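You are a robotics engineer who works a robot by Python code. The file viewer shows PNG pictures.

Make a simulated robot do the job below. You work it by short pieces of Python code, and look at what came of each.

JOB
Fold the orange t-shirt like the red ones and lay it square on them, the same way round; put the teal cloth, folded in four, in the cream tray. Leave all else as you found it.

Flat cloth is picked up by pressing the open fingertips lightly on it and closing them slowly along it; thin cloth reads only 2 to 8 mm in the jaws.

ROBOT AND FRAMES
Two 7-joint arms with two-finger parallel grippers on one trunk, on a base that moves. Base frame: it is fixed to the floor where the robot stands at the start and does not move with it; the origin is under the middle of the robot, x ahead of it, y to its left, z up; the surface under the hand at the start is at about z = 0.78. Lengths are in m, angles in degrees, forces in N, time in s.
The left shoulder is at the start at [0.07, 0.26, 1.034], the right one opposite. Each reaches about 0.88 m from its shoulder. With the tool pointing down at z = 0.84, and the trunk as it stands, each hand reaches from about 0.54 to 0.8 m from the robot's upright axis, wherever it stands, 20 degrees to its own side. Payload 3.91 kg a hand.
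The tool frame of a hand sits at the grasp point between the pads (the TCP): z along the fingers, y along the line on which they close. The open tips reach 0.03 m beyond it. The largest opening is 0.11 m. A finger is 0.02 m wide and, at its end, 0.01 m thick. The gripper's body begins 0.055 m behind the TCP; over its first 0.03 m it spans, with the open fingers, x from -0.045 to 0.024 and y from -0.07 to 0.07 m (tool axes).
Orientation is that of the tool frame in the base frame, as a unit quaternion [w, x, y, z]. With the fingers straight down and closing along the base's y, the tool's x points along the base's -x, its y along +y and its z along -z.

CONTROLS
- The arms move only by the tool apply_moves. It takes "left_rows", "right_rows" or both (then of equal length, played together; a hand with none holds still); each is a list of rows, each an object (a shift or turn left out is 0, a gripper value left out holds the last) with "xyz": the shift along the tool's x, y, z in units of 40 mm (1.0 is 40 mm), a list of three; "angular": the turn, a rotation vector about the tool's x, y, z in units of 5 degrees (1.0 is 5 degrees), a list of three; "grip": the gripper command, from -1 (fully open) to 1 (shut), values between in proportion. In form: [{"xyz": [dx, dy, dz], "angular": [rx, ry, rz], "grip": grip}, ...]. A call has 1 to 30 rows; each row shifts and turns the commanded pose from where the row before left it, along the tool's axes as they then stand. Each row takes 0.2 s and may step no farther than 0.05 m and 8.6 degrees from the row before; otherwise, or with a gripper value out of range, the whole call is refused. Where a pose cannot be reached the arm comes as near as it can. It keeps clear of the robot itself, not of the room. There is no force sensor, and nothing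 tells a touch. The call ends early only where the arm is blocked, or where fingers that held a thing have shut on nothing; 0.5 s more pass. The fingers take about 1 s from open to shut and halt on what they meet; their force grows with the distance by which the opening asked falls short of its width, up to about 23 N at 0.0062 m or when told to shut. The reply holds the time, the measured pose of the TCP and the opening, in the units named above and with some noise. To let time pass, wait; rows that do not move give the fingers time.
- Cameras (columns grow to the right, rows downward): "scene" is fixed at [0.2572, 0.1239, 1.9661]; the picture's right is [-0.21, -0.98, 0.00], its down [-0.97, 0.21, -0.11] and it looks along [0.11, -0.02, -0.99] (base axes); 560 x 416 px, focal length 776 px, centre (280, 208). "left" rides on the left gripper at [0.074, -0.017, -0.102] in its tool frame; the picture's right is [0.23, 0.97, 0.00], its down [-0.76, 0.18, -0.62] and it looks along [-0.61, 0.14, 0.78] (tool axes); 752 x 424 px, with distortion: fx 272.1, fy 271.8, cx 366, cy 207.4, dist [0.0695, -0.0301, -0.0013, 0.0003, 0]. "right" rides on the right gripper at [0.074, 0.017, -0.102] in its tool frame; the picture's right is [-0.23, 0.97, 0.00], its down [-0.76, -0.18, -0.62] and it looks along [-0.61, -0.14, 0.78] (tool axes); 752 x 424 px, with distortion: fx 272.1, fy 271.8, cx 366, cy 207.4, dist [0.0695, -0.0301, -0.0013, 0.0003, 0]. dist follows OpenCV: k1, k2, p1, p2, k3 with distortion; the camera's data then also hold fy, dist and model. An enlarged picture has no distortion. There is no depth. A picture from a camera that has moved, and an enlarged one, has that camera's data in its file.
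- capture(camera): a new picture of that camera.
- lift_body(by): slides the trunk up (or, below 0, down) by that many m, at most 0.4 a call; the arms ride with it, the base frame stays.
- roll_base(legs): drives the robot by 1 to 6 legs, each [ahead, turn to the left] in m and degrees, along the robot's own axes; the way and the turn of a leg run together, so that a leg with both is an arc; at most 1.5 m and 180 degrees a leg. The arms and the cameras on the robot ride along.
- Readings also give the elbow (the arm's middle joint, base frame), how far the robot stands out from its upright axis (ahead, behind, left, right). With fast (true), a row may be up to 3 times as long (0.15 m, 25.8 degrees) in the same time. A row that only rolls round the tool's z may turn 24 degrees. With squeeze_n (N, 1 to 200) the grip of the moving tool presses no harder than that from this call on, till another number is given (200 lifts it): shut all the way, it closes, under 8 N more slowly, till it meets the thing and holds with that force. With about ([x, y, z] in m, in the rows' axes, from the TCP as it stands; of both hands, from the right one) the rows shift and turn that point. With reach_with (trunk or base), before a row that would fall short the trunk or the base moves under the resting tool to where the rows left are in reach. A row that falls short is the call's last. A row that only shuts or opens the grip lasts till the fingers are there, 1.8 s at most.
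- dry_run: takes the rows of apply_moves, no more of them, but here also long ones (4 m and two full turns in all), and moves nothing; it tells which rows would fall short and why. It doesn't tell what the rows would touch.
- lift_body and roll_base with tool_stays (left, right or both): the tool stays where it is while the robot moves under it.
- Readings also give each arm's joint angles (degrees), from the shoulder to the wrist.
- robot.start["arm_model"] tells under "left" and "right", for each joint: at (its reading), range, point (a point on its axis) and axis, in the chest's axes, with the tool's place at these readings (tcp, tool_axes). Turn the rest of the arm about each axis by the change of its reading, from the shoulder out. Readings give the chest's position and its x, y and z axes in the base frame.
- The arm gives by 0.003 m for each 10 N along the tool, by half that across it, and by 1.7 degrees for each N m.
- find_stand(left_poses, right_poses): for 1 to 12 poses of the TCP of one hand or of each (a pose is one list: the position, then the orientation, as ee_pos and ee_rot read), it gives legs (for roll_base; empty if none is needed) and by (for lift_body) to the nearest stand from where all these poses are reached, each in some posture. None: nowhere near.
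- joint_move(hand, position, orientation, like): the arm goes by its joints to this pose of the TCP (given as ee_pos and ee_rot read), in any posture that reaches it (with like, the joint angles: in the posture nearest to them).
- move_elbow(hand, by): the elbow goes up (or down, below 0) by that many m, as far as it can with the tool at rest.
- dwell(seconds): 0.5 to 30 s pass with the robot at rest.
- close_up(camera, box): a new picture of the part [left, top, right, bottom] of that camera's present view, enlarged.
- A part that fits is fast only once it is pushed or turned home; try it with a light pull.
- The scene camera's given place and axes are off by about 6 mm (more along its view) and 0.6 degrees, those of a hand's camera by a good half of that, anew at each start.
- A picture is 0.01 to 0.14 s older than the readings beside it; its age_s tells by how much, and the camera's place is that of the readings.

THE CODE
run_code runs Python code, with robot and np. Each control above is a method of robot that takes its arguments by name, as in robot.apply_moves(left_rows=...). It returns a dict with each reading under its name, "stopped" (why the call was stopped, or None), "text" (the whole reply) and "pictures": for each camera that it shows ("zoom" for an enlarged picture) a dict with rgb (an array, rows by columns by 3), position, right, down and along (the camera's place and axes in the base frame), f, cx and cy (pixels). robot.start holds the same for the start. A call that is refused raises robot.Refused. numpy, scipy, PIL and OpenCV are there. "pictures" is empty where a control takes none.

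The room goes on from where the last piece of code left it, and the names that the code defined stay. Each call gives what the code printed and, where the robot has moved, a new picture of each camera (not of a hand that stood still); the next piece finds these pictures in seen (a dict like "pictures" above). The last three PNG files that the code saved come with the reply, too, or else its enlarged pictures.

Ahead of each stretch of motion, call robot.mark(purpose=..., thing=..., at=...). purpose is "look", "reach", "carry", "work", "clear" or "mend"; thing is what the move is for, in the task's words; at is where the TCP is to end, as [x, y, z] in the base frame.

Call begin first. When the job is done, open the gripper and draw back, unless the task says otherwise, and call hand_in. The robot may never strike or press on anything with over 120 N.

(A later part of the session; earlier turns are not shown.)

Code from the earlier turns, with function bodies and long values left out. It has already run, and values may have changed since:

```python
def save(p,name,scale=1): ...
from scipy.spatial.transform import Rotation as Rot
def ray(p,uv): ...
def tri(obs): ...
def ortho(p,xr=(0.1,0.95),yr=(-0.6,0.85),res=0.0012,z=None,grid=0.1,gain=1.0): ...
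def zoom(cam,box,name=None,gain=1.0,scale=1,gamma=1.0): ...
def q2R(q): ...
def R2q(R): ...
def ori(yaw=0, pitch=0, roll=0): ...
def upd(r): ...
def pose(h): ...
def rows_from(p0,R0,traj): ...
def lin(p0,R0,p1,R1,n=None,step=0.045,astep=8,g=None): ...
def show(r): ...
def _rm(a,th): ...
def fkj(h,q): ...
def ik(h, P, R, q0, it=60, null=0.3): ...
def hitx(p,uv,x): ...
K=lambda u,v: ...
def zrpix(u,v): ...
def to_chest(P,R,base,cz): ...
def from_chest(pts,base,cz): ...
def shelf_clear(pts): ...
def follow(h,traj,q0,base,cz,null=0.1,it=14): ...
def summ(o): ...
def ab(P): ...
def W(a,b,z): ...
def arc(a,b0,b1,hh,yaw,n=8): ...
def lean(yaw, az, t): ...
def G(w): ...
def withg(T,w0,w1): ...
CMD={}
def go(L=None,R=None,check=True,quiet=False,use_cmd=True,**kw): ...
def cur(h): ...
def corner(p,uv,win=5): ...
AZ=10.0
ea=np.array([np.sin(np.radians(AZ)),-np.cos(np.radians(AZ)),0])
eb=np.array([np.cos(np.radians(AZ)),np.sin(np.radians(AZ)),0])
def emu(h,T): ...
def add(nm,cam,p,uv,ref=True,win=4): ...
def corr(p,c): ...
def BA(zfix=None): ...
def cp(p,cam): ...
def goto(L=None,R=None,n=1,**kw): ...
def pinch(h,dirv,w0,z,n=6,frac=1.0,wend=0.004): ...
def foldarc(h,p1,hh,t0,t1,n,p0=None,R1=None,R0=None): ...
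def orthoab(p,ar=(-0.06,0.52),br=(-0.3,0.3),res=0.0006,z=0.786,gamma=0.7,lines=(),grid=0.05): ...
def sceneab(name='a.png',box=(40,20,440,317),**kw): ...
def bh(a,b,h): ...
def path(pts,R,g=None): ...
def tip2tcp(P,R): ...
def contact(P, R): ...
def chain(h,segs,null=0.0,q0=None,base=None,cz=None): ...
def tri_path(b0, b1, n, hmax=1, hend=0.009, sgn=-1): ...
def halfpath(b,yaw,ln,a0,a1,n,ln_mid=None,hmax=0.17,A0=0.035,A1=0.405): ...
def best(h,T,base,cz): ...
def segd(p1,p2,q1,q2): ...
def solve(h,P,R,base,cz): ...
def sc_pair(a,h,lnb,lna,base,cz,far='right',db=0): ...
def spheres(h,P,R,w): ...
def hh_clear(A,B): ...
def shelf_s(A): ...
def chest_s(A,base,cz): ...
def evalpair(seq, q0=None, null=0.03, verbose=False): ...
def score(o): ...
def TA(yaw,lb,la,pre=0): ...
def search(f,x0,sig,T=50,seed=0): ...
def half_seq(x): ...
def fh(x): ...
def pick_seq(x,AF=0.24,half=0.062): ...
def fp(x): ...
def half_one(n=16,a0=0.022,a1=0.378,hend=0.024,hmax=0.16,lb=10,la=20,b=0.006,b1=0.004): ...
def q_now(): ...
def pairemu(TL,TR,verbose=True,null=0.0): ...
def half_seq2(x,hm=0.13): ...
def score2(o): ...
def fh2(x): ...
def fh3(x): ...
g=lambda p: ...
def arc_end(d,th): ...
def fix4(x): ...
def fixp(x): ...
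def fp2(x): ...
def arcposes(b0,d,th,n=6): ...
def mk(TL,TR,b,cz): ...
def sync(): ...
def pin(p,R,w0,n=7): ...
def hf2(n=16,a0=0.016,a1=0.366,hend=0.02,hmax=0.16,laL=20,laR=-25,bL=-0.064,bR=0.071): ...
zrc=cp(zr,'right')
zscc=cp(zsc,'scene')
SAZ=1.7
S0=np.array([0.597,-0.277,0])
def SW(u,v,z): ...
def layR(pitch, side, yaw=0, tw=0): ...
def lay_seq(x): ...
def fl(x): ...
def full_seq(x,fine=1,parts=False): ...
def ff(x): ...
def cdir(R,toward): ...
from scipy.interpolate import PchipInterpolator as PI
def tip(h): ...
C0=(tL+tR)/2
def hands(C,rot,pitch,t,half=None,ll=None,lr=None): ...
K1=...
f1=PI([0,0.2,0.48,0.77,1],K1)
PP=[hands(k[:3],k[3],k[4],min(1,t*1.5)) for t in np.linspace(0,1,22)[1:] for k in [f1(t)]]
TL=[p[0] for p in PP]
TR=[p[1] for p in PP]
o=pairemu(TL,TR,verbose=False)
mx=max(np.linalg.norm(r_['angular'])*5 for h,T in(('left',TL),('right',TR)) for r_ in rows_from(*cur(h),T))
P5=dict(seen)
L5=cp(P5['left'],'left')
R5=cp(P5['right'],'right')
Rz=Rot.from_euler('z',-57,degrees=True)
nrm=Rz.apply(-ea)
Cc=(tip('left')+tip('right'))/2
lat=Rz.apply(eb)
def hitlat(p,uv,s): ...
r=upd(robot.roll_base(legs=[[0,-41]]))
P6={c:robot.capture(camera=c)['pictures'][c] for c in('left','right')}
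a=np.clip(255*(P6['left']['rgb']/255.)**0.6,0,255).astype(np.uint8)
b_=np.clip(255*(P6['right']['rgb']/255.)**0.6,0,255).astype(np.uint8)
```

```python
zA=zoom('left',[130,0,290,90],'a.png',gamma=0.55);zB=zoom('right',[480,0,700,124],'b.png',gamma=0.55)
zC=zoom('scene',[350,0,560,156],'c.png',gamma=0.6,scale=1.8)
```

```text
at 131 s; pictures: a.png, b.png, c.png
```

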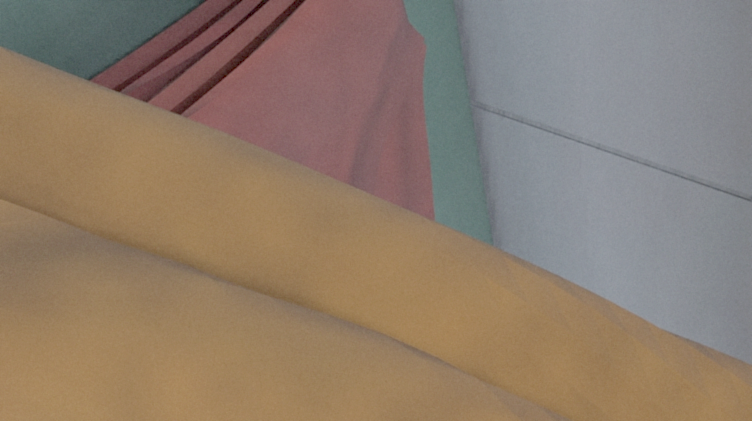

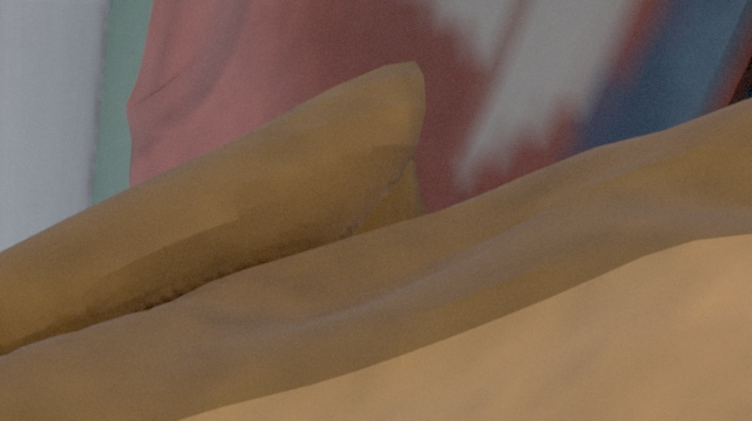

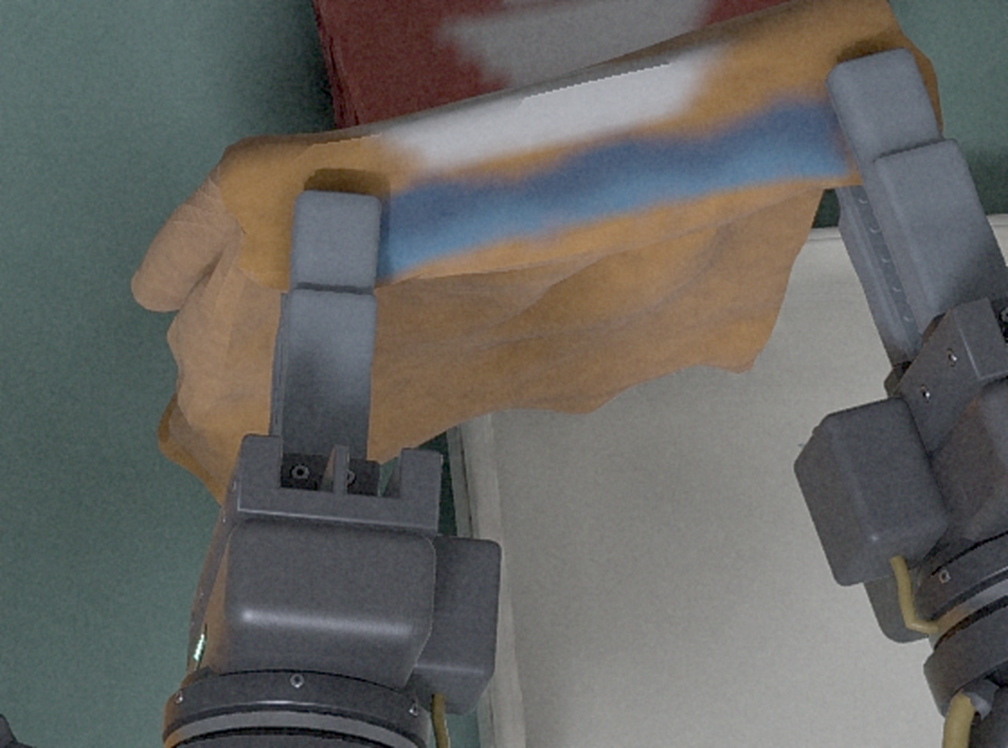

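```python
print(tri([(cp(zA,'left'),(425,37)),(cp(zB,'right'),(127,104)),(zrc,zrpix(270,108))]))
print(tri([(cp(zB,'right'),(462,188)),(zrc,zrpix(386,359)),(zscc,(230/1.6,45/1.6))]))
Cn=(tip('left')+tip('right'))/2;dv=tip('right')-tip('left');rot_now=np.degrees(np.arctan2(dv[1],dv[0]))-AZ;print(Cn,rot_now,np.linalg.norm(dv))
ROT=SAZ-AZ-90
K2=np.array([[*Cn,rot_now,82],[*SW(-0.02,0.02,1.069),ROT,88],[*SW(0.08,0.002,1.069),ROT,90],[*SW(0.215,0,1.066),ROT,90]]);f2=PI([0,0.33,0.62,1],K2)
ss=np.linspace(0,1,13)[1:];ss=0.5*ss+0.5*(1-np.cos(np.pi*ss))/2
PP=[hands(k[:3],k[3],k[4],1) for t in ss for k in [f2(t)]]
TL=[p[0] for p in PP];TR=[p[1] for p in PP]
o=pairemu(TL,TR)
print(robot.dry_run(left_rows=rows_from(*cur('left'),TL),right_rows=rows_from(*cur('right'),TR))['text'])
```

```text
(array([ 0.81688551, -0.21513838,  0.81023427]), [0.002198336761728215, 0.0022854803923321437, 0.003887324601327442])
(array([ 0.64237199, -0.220326  ,  0.82161008]), [0.0022082900662098743, 0.0009841538345078686, 0.0015693460238102772])
[ 0.5255785  -0.18223985  1.06031525] -97.3711084576347 0.13832353505691153
L e0.000 m 20 sh0.114 ch0.151 | R e0.000 m 22 sh0.113 ch0.211 | hh 0.075 [ 148   -2 -116  111  -64  -36  110] [ 133   34 -101  121  -62  -44   73]
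L e0.000 m 19 sh0.108 ch0.147 | R e0.000 m 24 sh0.108 ch0.222 | hh 0.075 [ 147   -4 -117  107  -63  -37  107] [ 131   38 -101  120  -57  -45   66]
L e0.000 m 17 sh0.097 ch0.145 | R e0.000 m 26 sh0.098 ch0.238 | hh 0.075 [ 145   -6 -118  102  -61  -38  104] [ 129   41 -101  118  -51  -46   58]
L e0.000 m 15 sh0.082 ch0.145 | R e0.000 m 29 sh0.083 ch0.257 | hh 0.075 [ 143   -8 -119   97  -58  -39   99] [ 126   43 -101  115  -43  -46   49]
L e0.000 m 14 sh0.063 ch0.148 | R e0.000 m 34 sh0.064 ch0.274 | hh 0.075 [ 140   -9 -121   91  -53  -40   94] [ 123   43 -101  110  -36  -45   40]
L e0.000 m 14 sh0.039 ch0.152 | R e0.000 m 42 sh0.040 ch0.293 | hh 0.075 [ 137   -9 -124   84  -45  -39   86] [ 119   41 -102  102  -28  -43   33]
L e0.000 m 14 sh0.030 ch0.158 | R e0.000 m 44 sh0.030 ch0.293 | hh 0.075 [ 134   -9 -128   75  -38  -36   79] [ 117   38 -103   93  -22  -39   27]
L e0.000 m 13 sh0.030 ch0.164 | R e0.000 m 44 sh0.030 ch0.285 | hh 0.075 [ 130  -10 -131   67  -32  -32   74] [ 115   34 -103   84  -18  -34   25]
L e0.000 m 12 sh0.031 ch0.171 | R e0.000 m 43 sh0.031 ch0.277 | hh 0.075 [ 126  -11 -133   58  -27  -28   70] [ 113   30 -104   75  -16  -30   23]
L e0.000 m 10 sh0.032 ch0.178 | R e0.000 m 43 sh0.032 ch0.270 | hh 0.075 [ 122  -13 -135   48  -24  -22   66] [ 112   25 -104   65  -14  -25   21]
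L e0.000 m  8 sh0.032 ch0.186 | R e0.000 m 43 sh0.032 ch0.263 | hh 0.075 [ 118  -15 -137   37  -21  -17   63] [ 110   21 -104   56  -13  -20   20]
L e0.000 m  5 sh0.033 ch0.193 | R e0.000 m 41 sh0.033 ch0.257 | hh 0.075 [ 113  -18 -139   23  -19   -9   60] [ 109   18 -104   48  -12  -16   20]
min: err 0.000 margin 5 shelf 0.030 chest 0.145 hh 0.075
every row is in reach
at 131 s; pictures: scene
```

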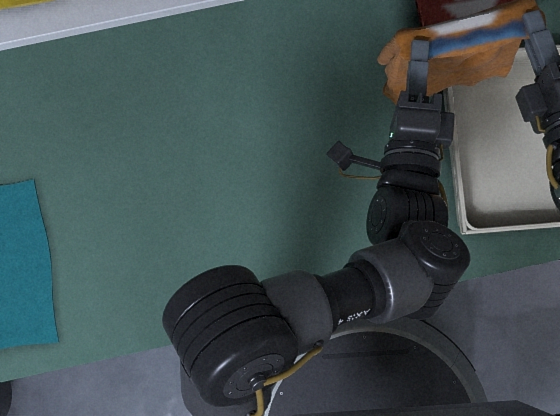

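```python
SAZ=2.0;sx=np.array([np.cos(np.radians(SAZ)),np.sin(np.radians(SAZ)),0]);sy=np.array([-sx[1],sx[0],0]);ROT=SAZ-AZ-90
K2=np.array([[*Cn,rot_now,82],[*SW(-0.02,0.02,1.069),ROT,88],[*SW(0.08,0.002,1.068),ROT,90],[*SW(0.18,0,1.062),ROT,90],[*SW(0.213,0,1.045),ROT,90],[*SW(0.214,0,1.005),ROT,90]]);f2=PI([0,0.28,0.5,0.72,0.86,1],K2)
PP=[hands(k[:3],k[3],k[4],1) for t in np.linspace(0,1,18)[1:] for k in [f2(t)]]
TL=[p[0] for p in PP];TR=[p[1] for p in PP]
o=pairemu(TL,TR,verbose=False)
if o[:,[2,6]].min()>0.025 and o[:,[0,4]].max()<0.002:
    robot.mark(purpose='carry',thing='folded orange t-shirt onto the red ones',at=SW(0.0,0.07,0.85).tolist())
    r=go(TL,TR)
    def sideviews(name,gam=0.55):
        Pq={c:robot.capture(camera=c)['pictures'][c] for c in('left','right')}
        a=np.clip(255*(Pq['left']['rgb']/255.)**gam,0,255).astype(np.uint8);b_=np.clip(255*(Pq['right']['rgb']/255.)**gam,0,255).astype(np.uint8)
        save(np.hstack([np.rot90(a,1),np.rot90(b_,-1)]),name,1.2);return Pq
    P7=sideviews('b.png')
```

```text
min: err 0.000 margin 7 shelf 0.031 chest 0.145 hh 0.075
left pos [ 0.7797 -0.1902  1.0047] err mm [-0.4 -0.2 -0.3] deg 0.0 w 0.0071
right pos [ 0.7831 -0.3401  1.005 ] err mm [-0.2  0.3  0. ] deg 0.3 w 0.0071
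   left q [107.4, -10.8, -119.7, 35.7, -16.4, -25.9, 41.5] elb [0.371, 0.078, 1.024]
   right q [104.3, 20.0, -106.8, 53.9, -5.6, -20.4, 18.9] elb [0.297, -0.441, 1.011]
   base [-0.0723, -0.0239, -8.3] chest [-0.0725, -0.0209, 0.929] t 135.2
at 137 s; pictures: scene, right, left, b.png
```

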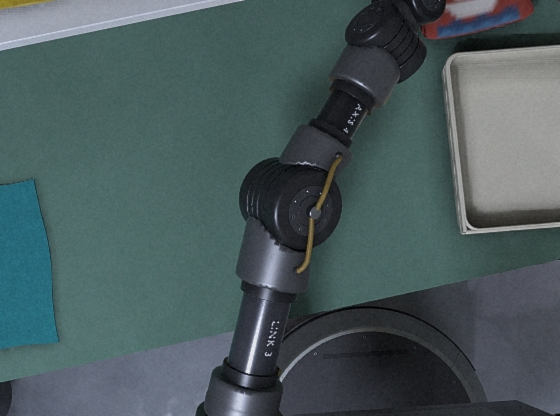

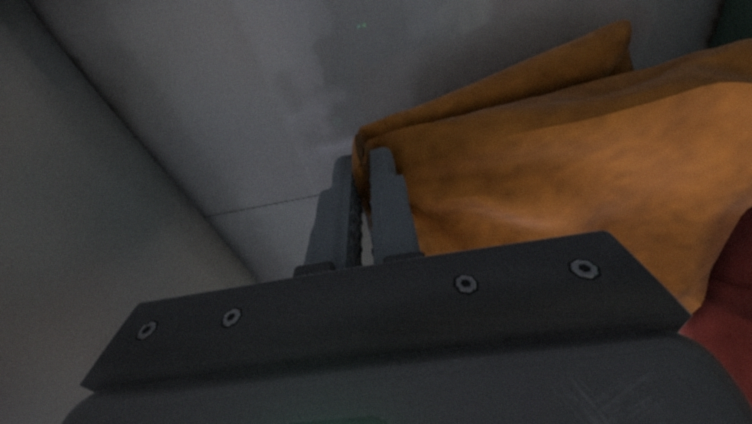

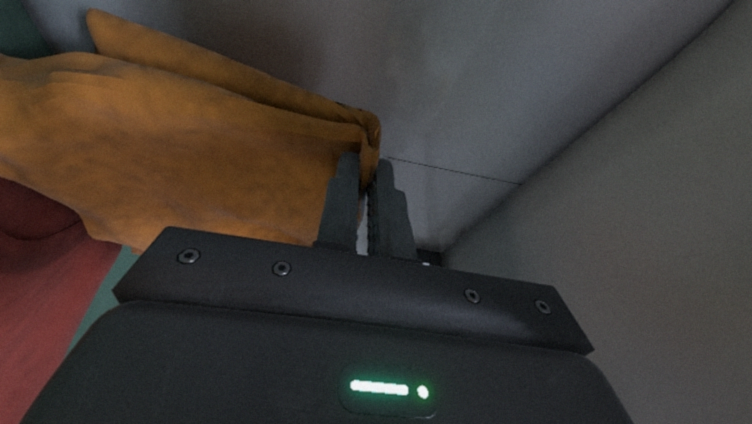

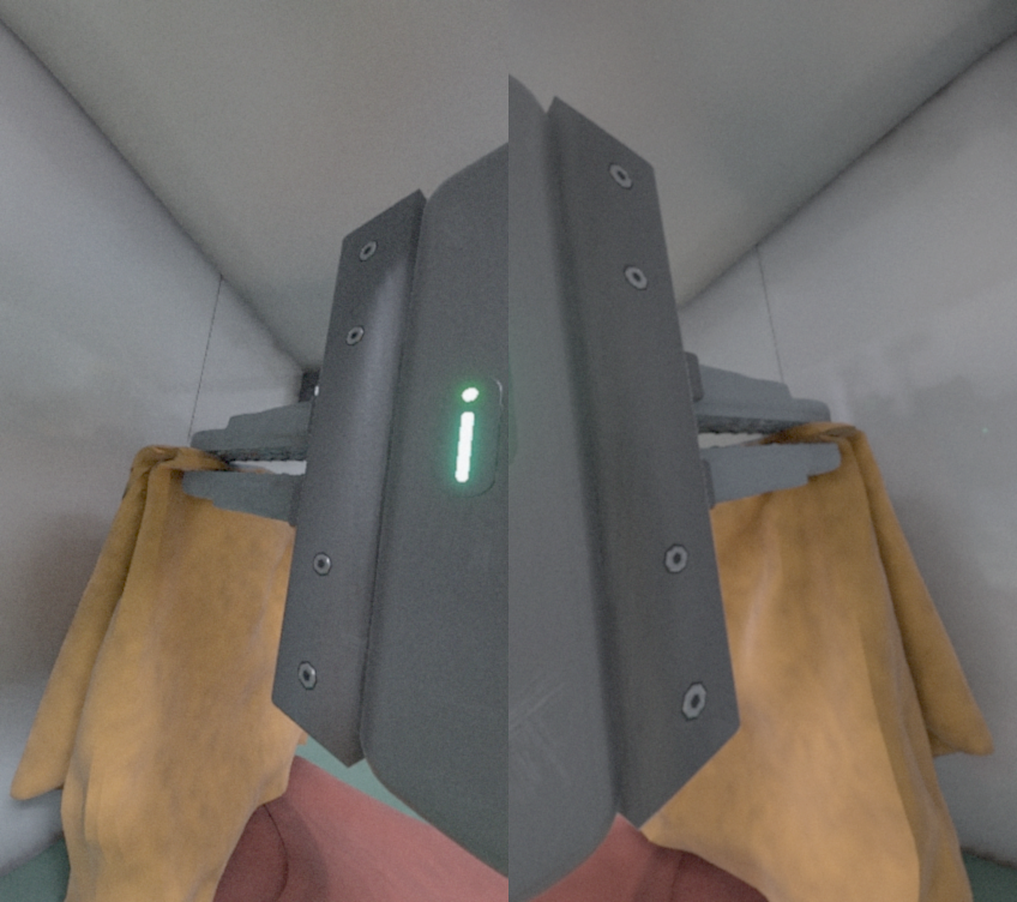

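```python
def layp(u,z,p,v=0.0,**k): return hands(SW(u,v,z),ROT,p,1,**k)
LP=[(0.203,0.996,90),(0.188,0.984,90),(0.170,0.968,90),(0.150,0.949,88),(0.130,0.930,85),(0.110,0.911,80),(0.092,0.894,73)]
PP=[layp(*x) for x in LP];TL=[p[0] for p in PP];TR=[p[1] for p in PP]
o=pairemu(TL,TR,verbose=False)
r=go(TL,TR,quiet=True)
P8=sideviews('b.png')
```

```text
min: err 0.000 margin 15 shelf 0.103 chest 0.214 hh 0.075
left pos [ 0.6594 -0.1944  0.9021] err mm [ 0.  -0.2 -0.1] deg 0.3 w 0.0071
right pos [ 0.6628 -0.3446  0.9021] err mm [ 0.1 -0.  -0.7] deg 0.1 w 0.0071
at 139 s; pictures: scene, right, left, b.png
```

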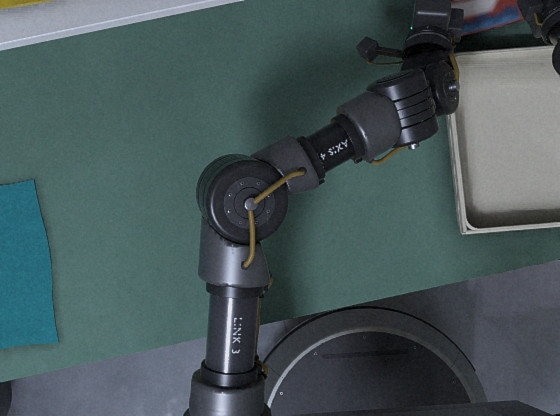

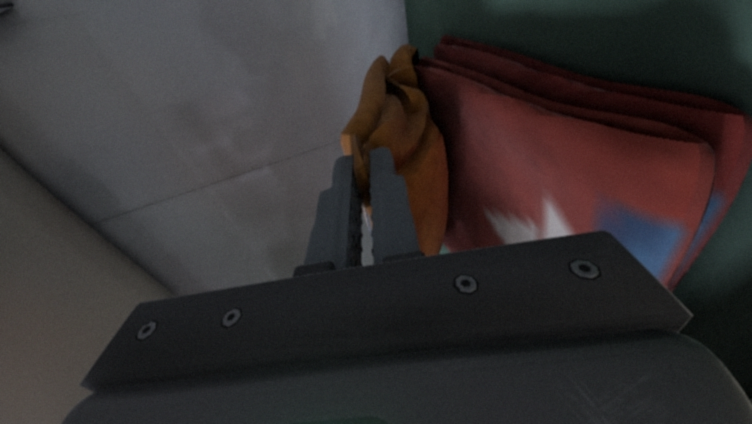

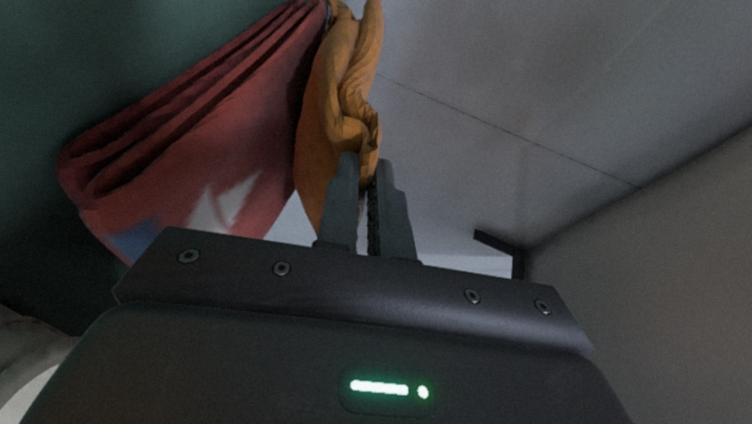

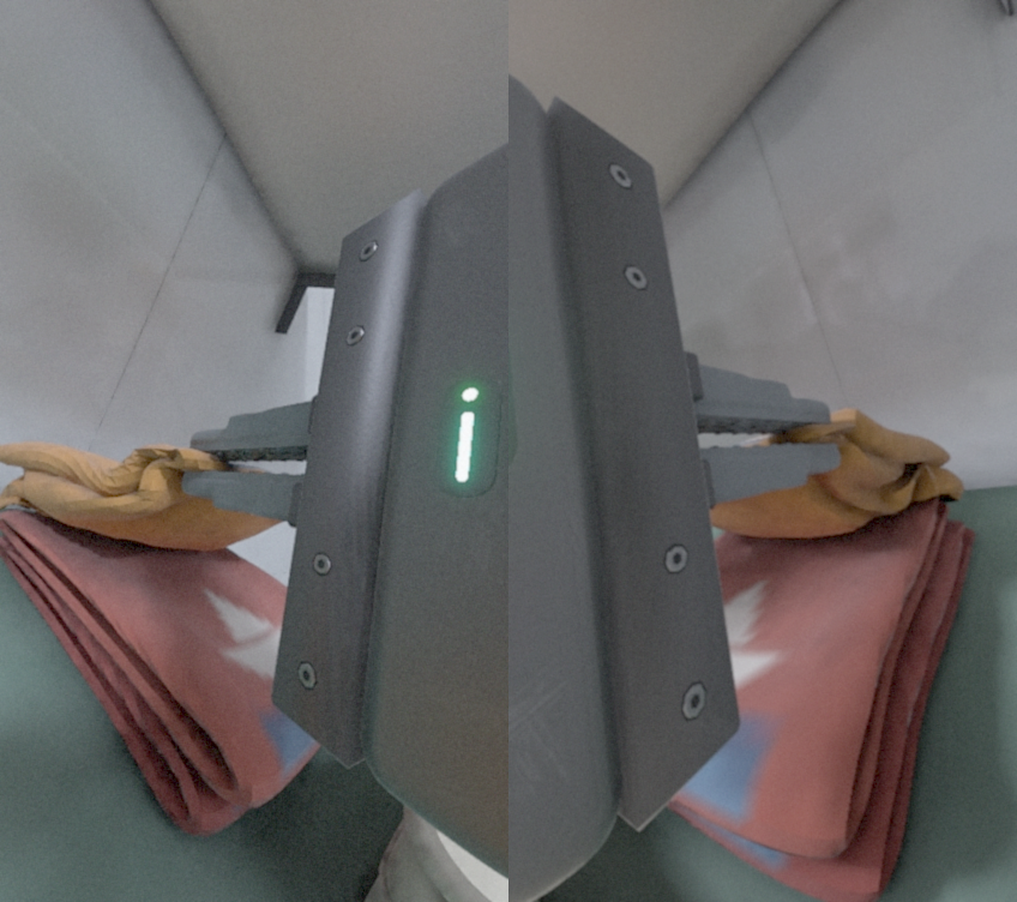

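```python
LP=[(0.076,0.879,67),(0.061,0.865,60),(0.048,0.853,54),(0.037,0.843,49),(0.028,0.835,45),(0.022,0.830,43)]
PP=[layp(*x) for x in LP];TL=[p[0] for p in PP];TR=[p[1] for p in PP]
o=pairemu(TL,TR,verbose=False)
for h,T in(('left',TL),('right',TR)):
    print(h,[round(min((p+R.apply([x,y,z]))[2] for x in(-0.03,0.03) for y in(-0.072,0.072) for z in(-0.055,-0.13)),3) for p,R,_ in T])
r=go(TL,TR,quiet=True)
P8=sideviews('b.png')
zC=zoom('scene',[380,0,560,134],'c.png',gamma=0.55,scale=1.6)
```

```text
min: err 0.000 margin 18 shelf 0.160 chest 0.226 hh 0.075
left [np.float64(0.84), np.float64(0.837), np.float64(0.835), np.float64(0.834), np.float64(0.833), np.float64(0.831)]
right [np.float64(0.846), np.float64(0.845), np.float64(0.845), np.float64(0.844), np.float64(0.844), np.float64(0.843)]
left pos [ 0.5975 -0.1963  0.8535] err mm [0.4 0.1 3. ] deg 0.6 w 0.0082
right pos [ 0.6006 -0.3463  0.8532] err mm [-0.4  0.4  1.3] deg 0.3 w 0.0073
at 141 s; pictures: scene, right, left, b.png, c.png
```

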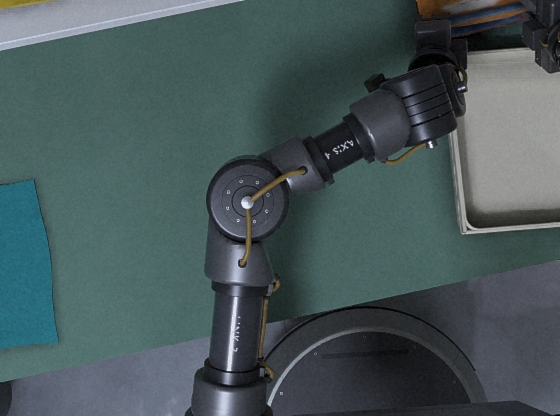

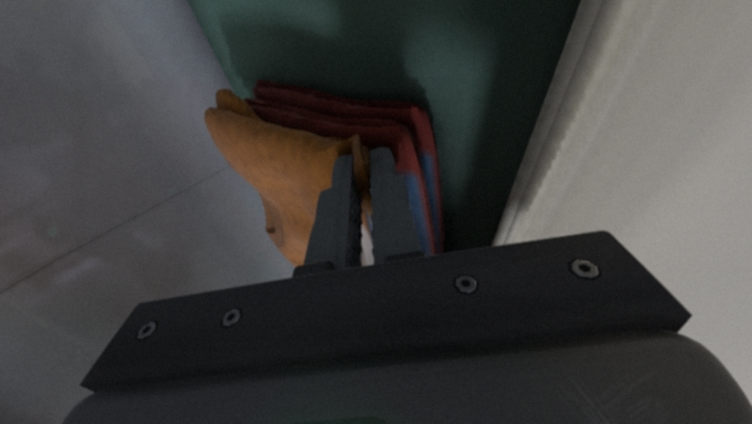

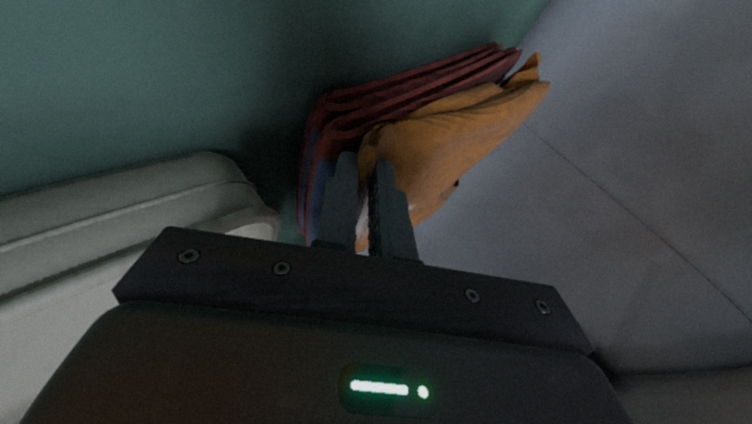

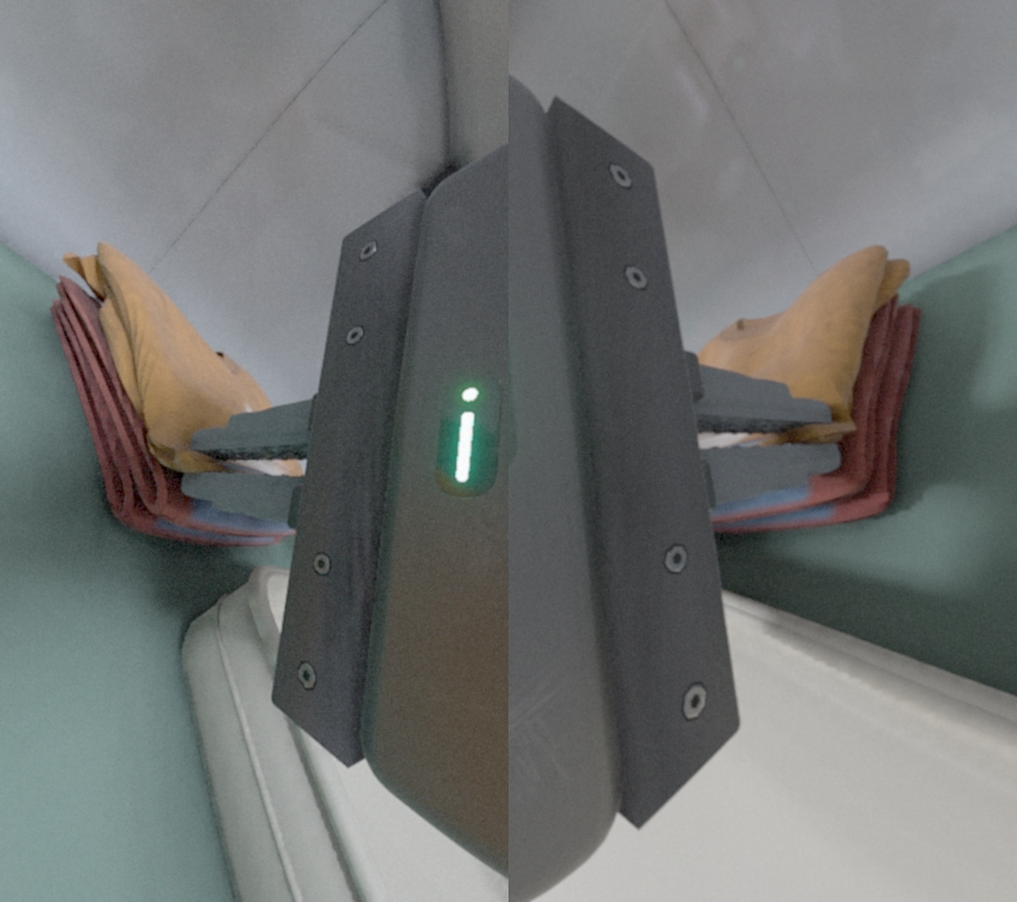

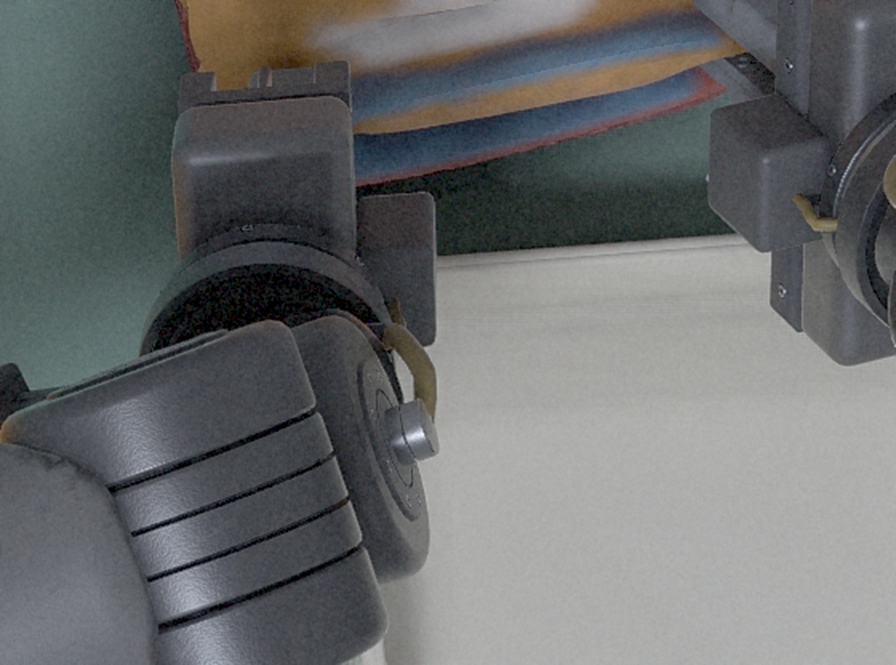

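```python
def hitv(p,uv,v):
    d=ray(p,uv);o=np.array(p['position']);t=(v-(o-S0)@sy)/(d@sy);X=o+t*d;return np.array([(X-S0)@sx,v,X[2]]).round(3)
L8=cp(P8['left'],'left');R8=cp(P8['right'],'right')
for nm,uv in [('orange shoulder',(549,84)),('orange hem',(537,53)),('red top corner',(521,50)),('red low corner',(497,43)),('red near corner',(322,128))]:print('L',nm,hitv(L8,uv,0.085),hitv(L8,uv,0.078))
for nm,uv in [('orange shoulder',(207,112)),('orange hem',(220,91)),('red top corner',(247,100)),('red low corner',(258,83)),('red near corner',(412,128))]:print('R',nm,hitv(R8,uv,-0.085),hitv(R8,uv,-0.078))
print(tri([(L8,(458,181)),(R8,(207,112))]),tri([(R8,(268,231)),(L8,(549,84))]))
zoom('left',[330,20,590,260],'a.png',gamma=0.5,scale=1.8);zoom('right',[180,60,440,280],'b.png',gamma=0.5,scale=1.8)
```

```text
L orange shoulder [0.197 0.085 0.85 ] [0.214 0.078 0.847]
L orange hem [0.226 0.085 0.819] [0.244 0.078 0.814]
L red top corner [0.213 0.085 0.81 ] [0.231 0.078 0.805]
L red low corner [0.198 0.085 0.794] [0.214 0.078 0.788]
L red near corner [0.011 0.085 0.808] [0.016 0.078 0.802]
R orange shoulder [ 0.217 -0.085  0.836] [ 0.254 -0.078  0.827]
R orange hem [ 0.294 -0.085  0.792] [ 0.34  -0.078  0.777]
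R red top corner [ 0.197 -0.085  0.804] [ 0.231 -0.078  0.791]
R red low corner [ 0.25  -0.085  0.763] [ 0.291 -0.078  0.745]
R red near corner [ 0.    -0.085  0.811] [ 0.01  -0.078  0.799]
(array([ 0.82859631, -0.35174461,  0.83737406]), [0.0037592721544673024, 0.0037592721544672516]) (array([ 0.82499625, -0.19818411,  0.84497314]), [0.0011641869133950011, 0.0011641869133949157])
at 141 s; pictures: a.png, b.png
```

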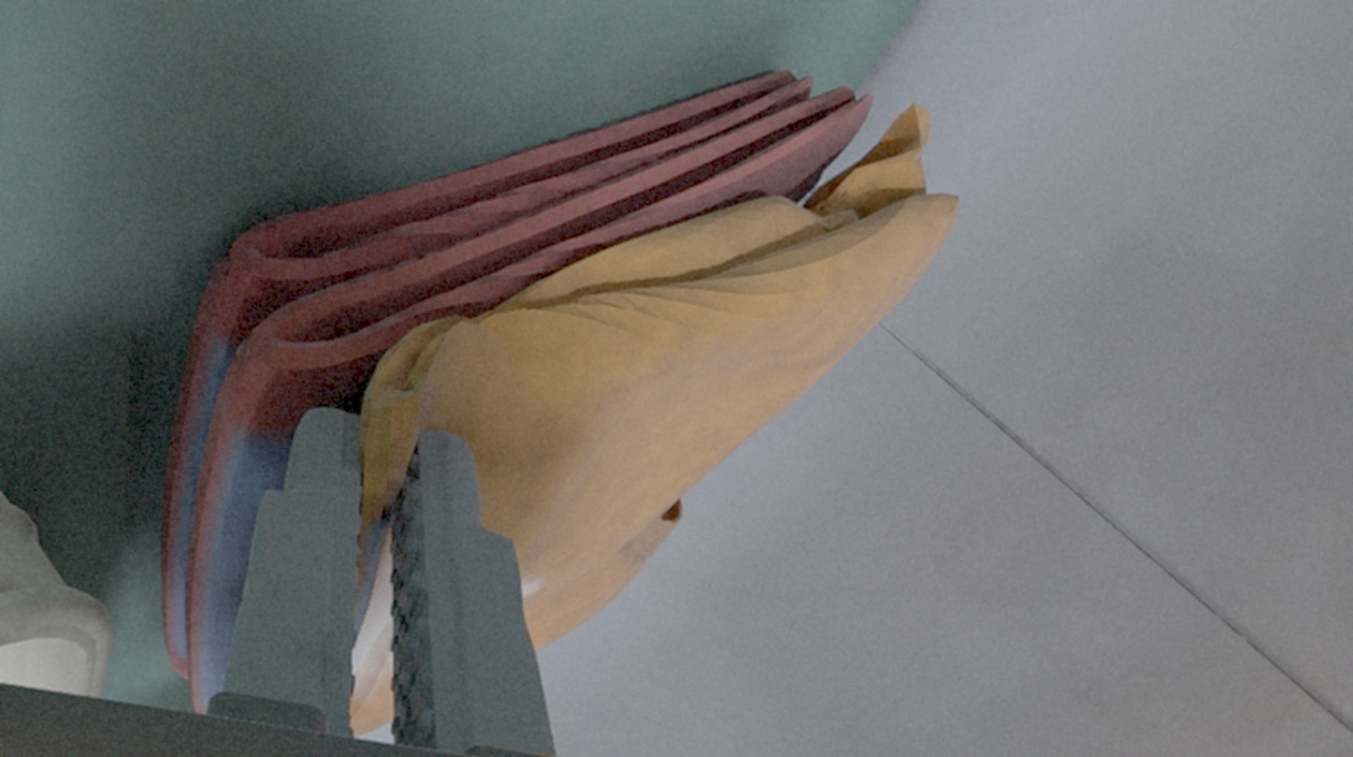

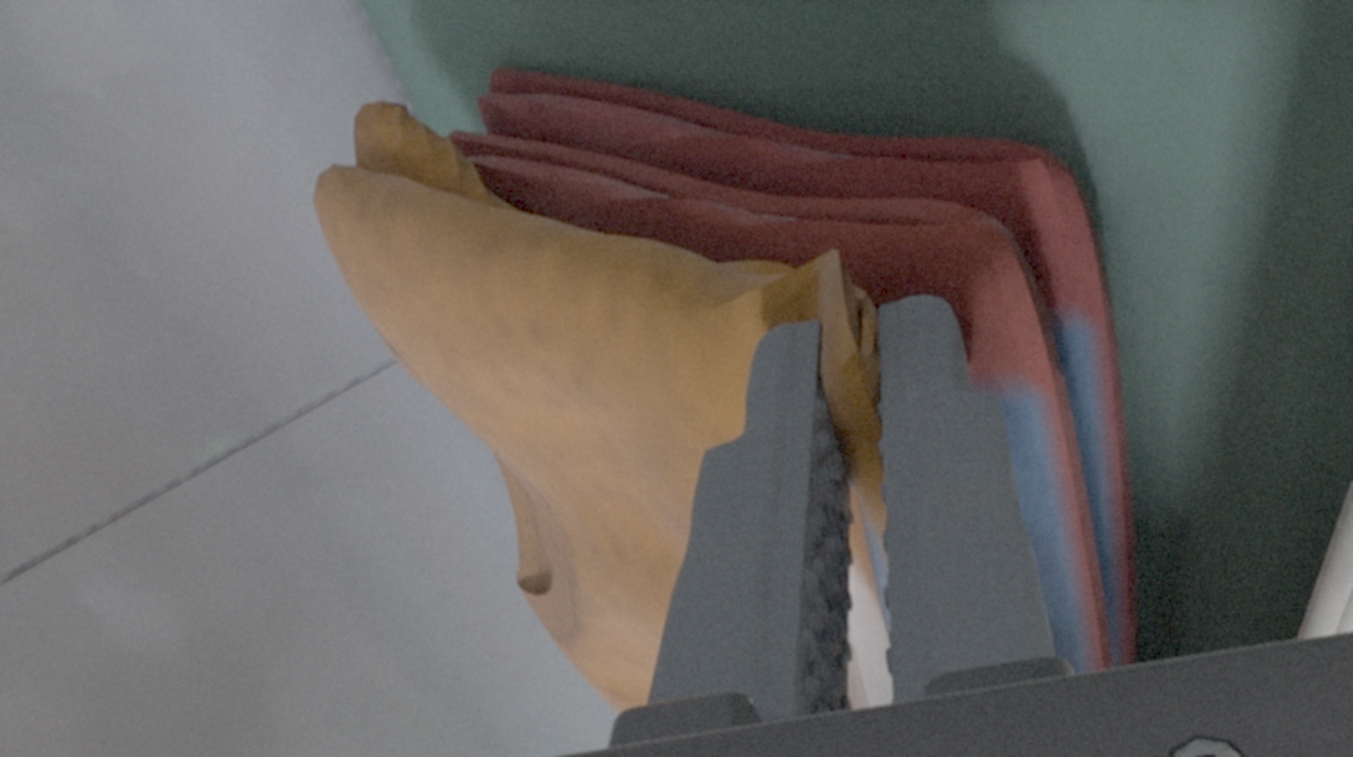

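```python
PP=[layp(0.018,0.834,42),layp(0.014,0.833,42)]
TL=[p[0] for p in PP];TR=[p[1] for p in PP]
def rel(T,h):
    p,R,_=T[-1];y=R.apply([0,1,0]);y=y if y[2]>0 else -y;z=R.apply([0,0,1])
    out=[(p+y*0.003,R,G(0.016)),(p+y*0.007,R,G(0.024)),(p+y*0.007,R,G(0.026))]
    for d,e in((0.01,0.002),(0.024,0.003),(0.045,0.006)):out.append((p+y*0.007-z*d-sx*e,R,G(0.026)))
    return T+out
TL=rel(TL,'left');TR=rel(TR,'right')
o=pairemu(TL,TR,verbose=False)
robot.mark(purpose='clear',thing='folded orange t-shirt: let go',at=TL[-1][0].tolist())
r=go(TL,TR)
P9=sideviews('b.png')
zC=zoom('scene',[380,0,560,134],'c.png',gamma=0.55,scale=1.6)
```

```text
min: err 0.000 margin 10 shelf 0.144 chest 0.221 hh 0.075
left pos [ 0.5583 -0.183   0.8911] err mm [-1.7 -1.5  1.4] deg 0.3 w 0.0269
right pos [ 0.5617 -0.3492  0.8937] err mm [-0.8 -1.1  0.3] deg 0.4 w 0.0271
   left q [109.6, -0.7, -87.6, 78.9, -73.2, -21.3, 80.8] elb [0.381, 0.139, 1.058]
   right q [118.1, 35.1, -102.6, 95.2, -64.4, -8.9, 50.1] elb [0.219, -0.522, 1.078]
   base [-0.0723, -0.0239, -8.3] chest [-0.0726, -0.0209, 0.9299] t 143.7
at 144 s; pictures: scene, right, left, b.png, c.png
```

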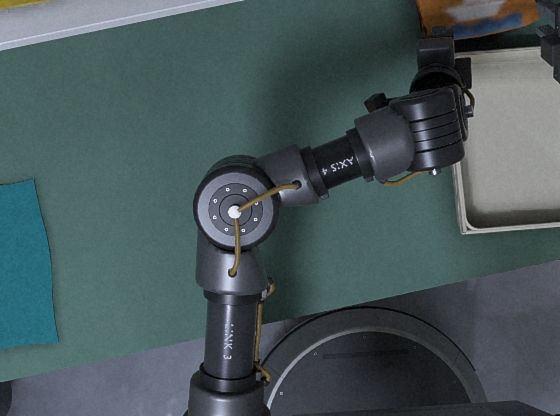

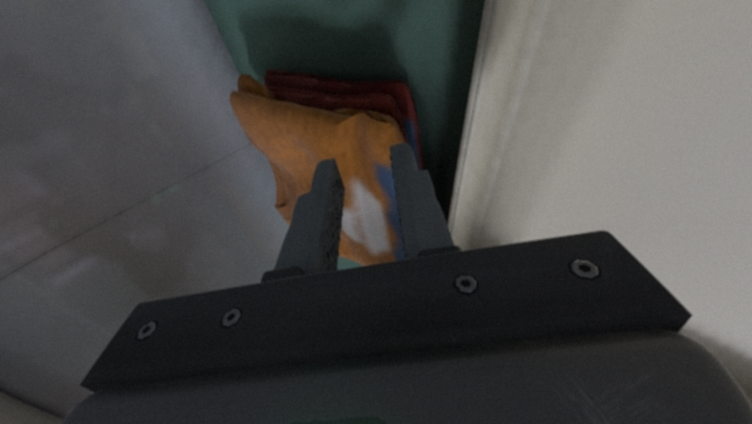

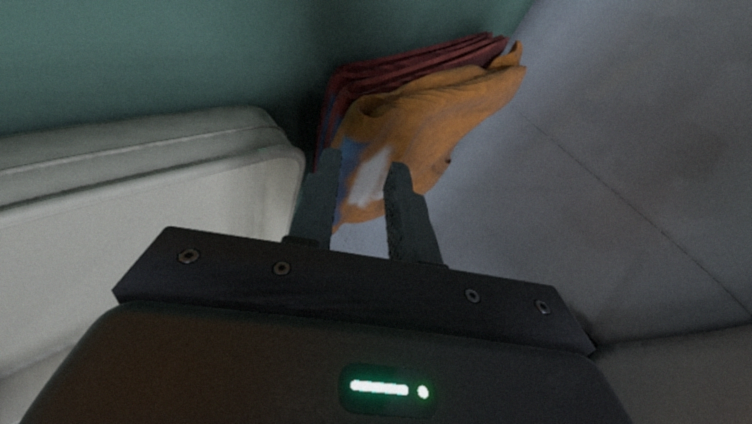

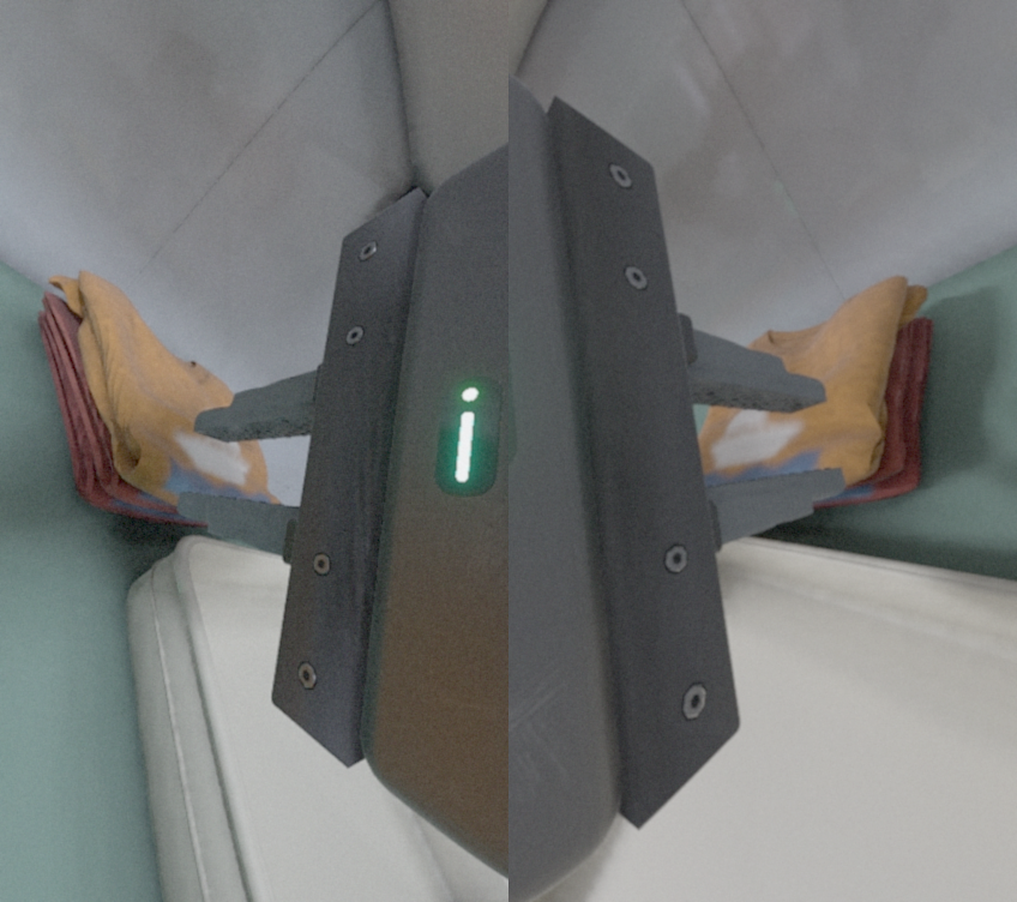

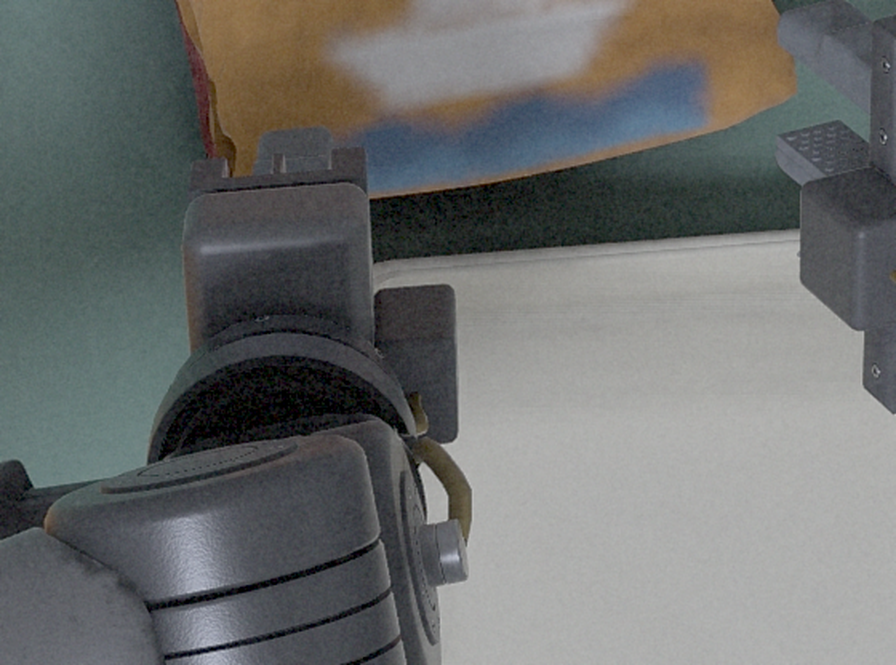

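```python
RLv=layR(32,1,-12);RRv=layR(32,-1,8)
TL=lin(*cur('left'),[0.545,-0.11,0.99],RLv,n=4,g=G(0.04));TR=lin(*cur('right'),[0.535,-0.39,0.99],RRv,n=4,g=G(0.04))
o=pairemu(TL,TR)
if o[:,[2,6]].min()>0.025 and o[:,[0,4]].max()<0.002:
    robot.mark(purpose='clear',thing='folded orange t-shirt: draw back',at=TL[-1][0].tolist())
    r=go(TL,TR,quiet=True)
    P10=sideviews('b.png')
    L10=cp(P10['left'],'left');R10=cp(P10['right'],'right')
    save(np.hstack([ortho(p,xr=(0.54,0.89),yr=(-0.42,-0.13),res=0.0006,z=0.84,grid=0.05,gain=1.8) for p in(L10,R10)]),'a.png')
```

```text
L e0.000 m  6 sh0.126 ch0.209 | R e0.000 m 17 sh0.121 ch0.279 | hh 0.116 [113   0 -87  77 -78 -15  79] [ 121   35 -102   93  -67   -3   47]
L e0.000 m  1 sh0.099 ch0.199 | R e0.000 m 14 sh0.097 ch0.275 | hh 0.140 [117  -1 -86  73 -83 -10  75] [ 124   35 -102   89  -70    3   42]
L e0.000 m  0 sh0.073 ch0.185 | R e0.000 m 11 sh0.075 ch0.270 | hh 0.164 [123  -2 -91  70 -84   0  72] [ 126   35 -102   84  -73    9   37]
L e0.000 m  0 sh0.049 ch0.170 | R e0.000 m  8 sh0.054 ch0.263 | hh 0.189 [129  -3 -98  66 -84  10  68] [ 129   33 -103   79  -76   15   31]
min: err 0.000 margin 0 shelf 0.049 chest 0.170 hh 0.116
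left pos [ 0.5434 -0.1111  0.9913] err mm [-1.6 -1.1  1.3] deg 0.3 w 0.0399
right pos [ 0.5338 -0.3908  0.9899] err mm [-1.2 -0.8 -0.1] deg 0.2 w 0.0401
at 145 s; pictures: scene, right, left, b.png, a.png
```

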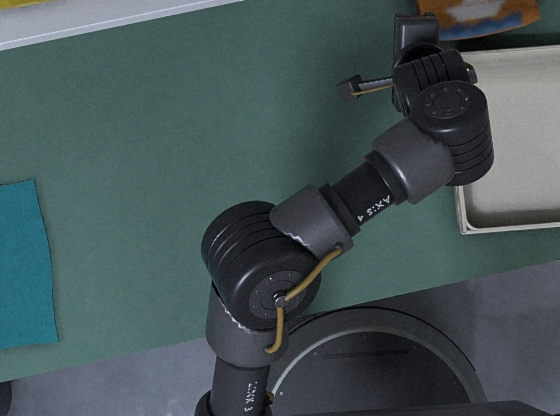

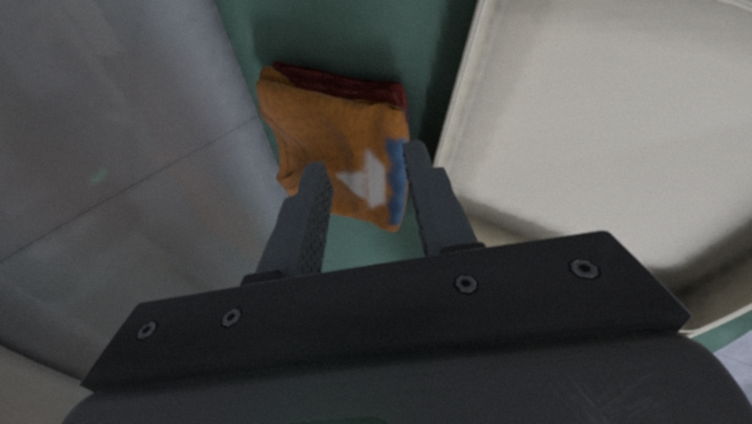

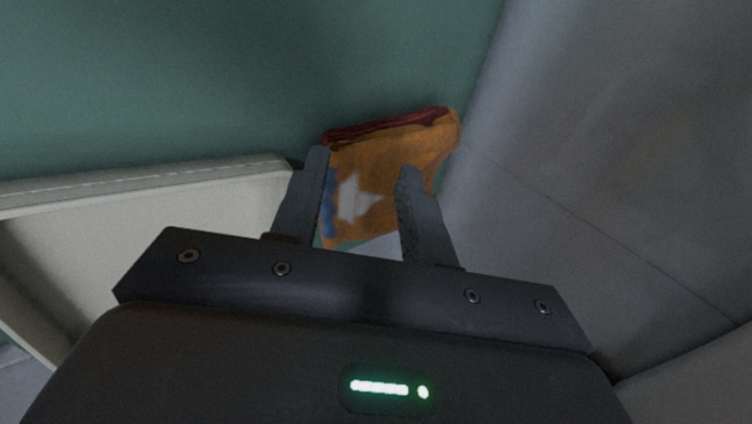

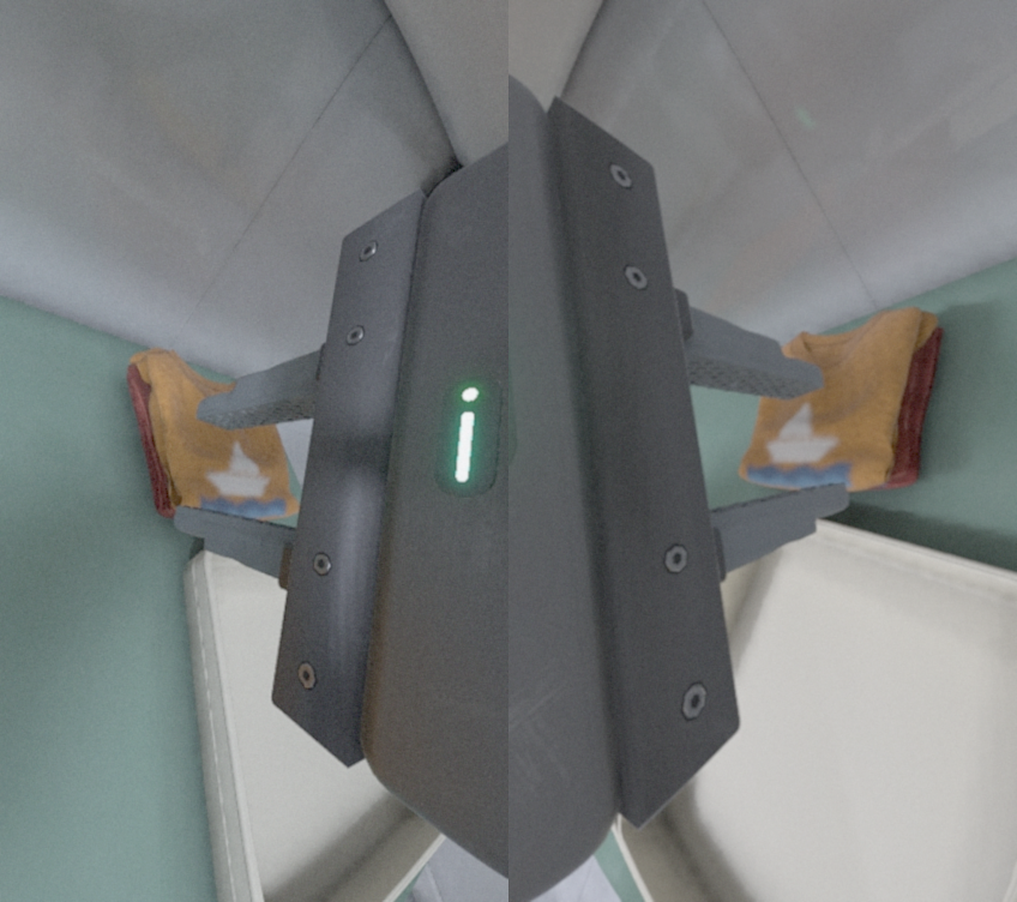

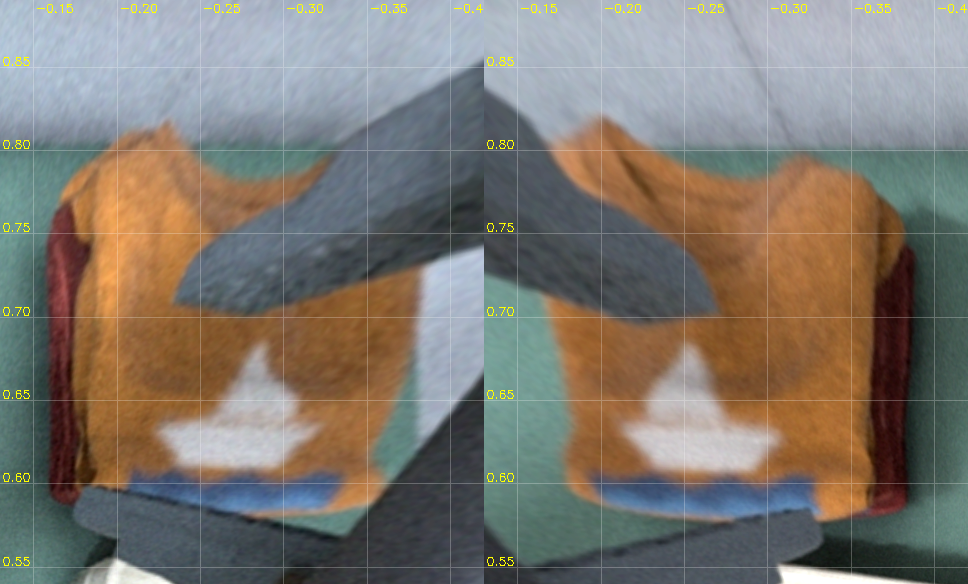

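```python
zL=zoom('left',[280,90,490,260],'a.png',gamma=0.5,scale=2);zR=zoom('right',[230,50,460,245],'b.png',gamma=0.5,scale=2)
zC=zoom('scene',[400,0,560,119],'c.png',gamma=0.6,scale=1.6)
print(zL['rgb'].shape,zR['rgb'].shape)
```

```text
(421, 752, 3) (421, 752, 3)
at 145 s; pictures: a.png, b.png, c.png
```

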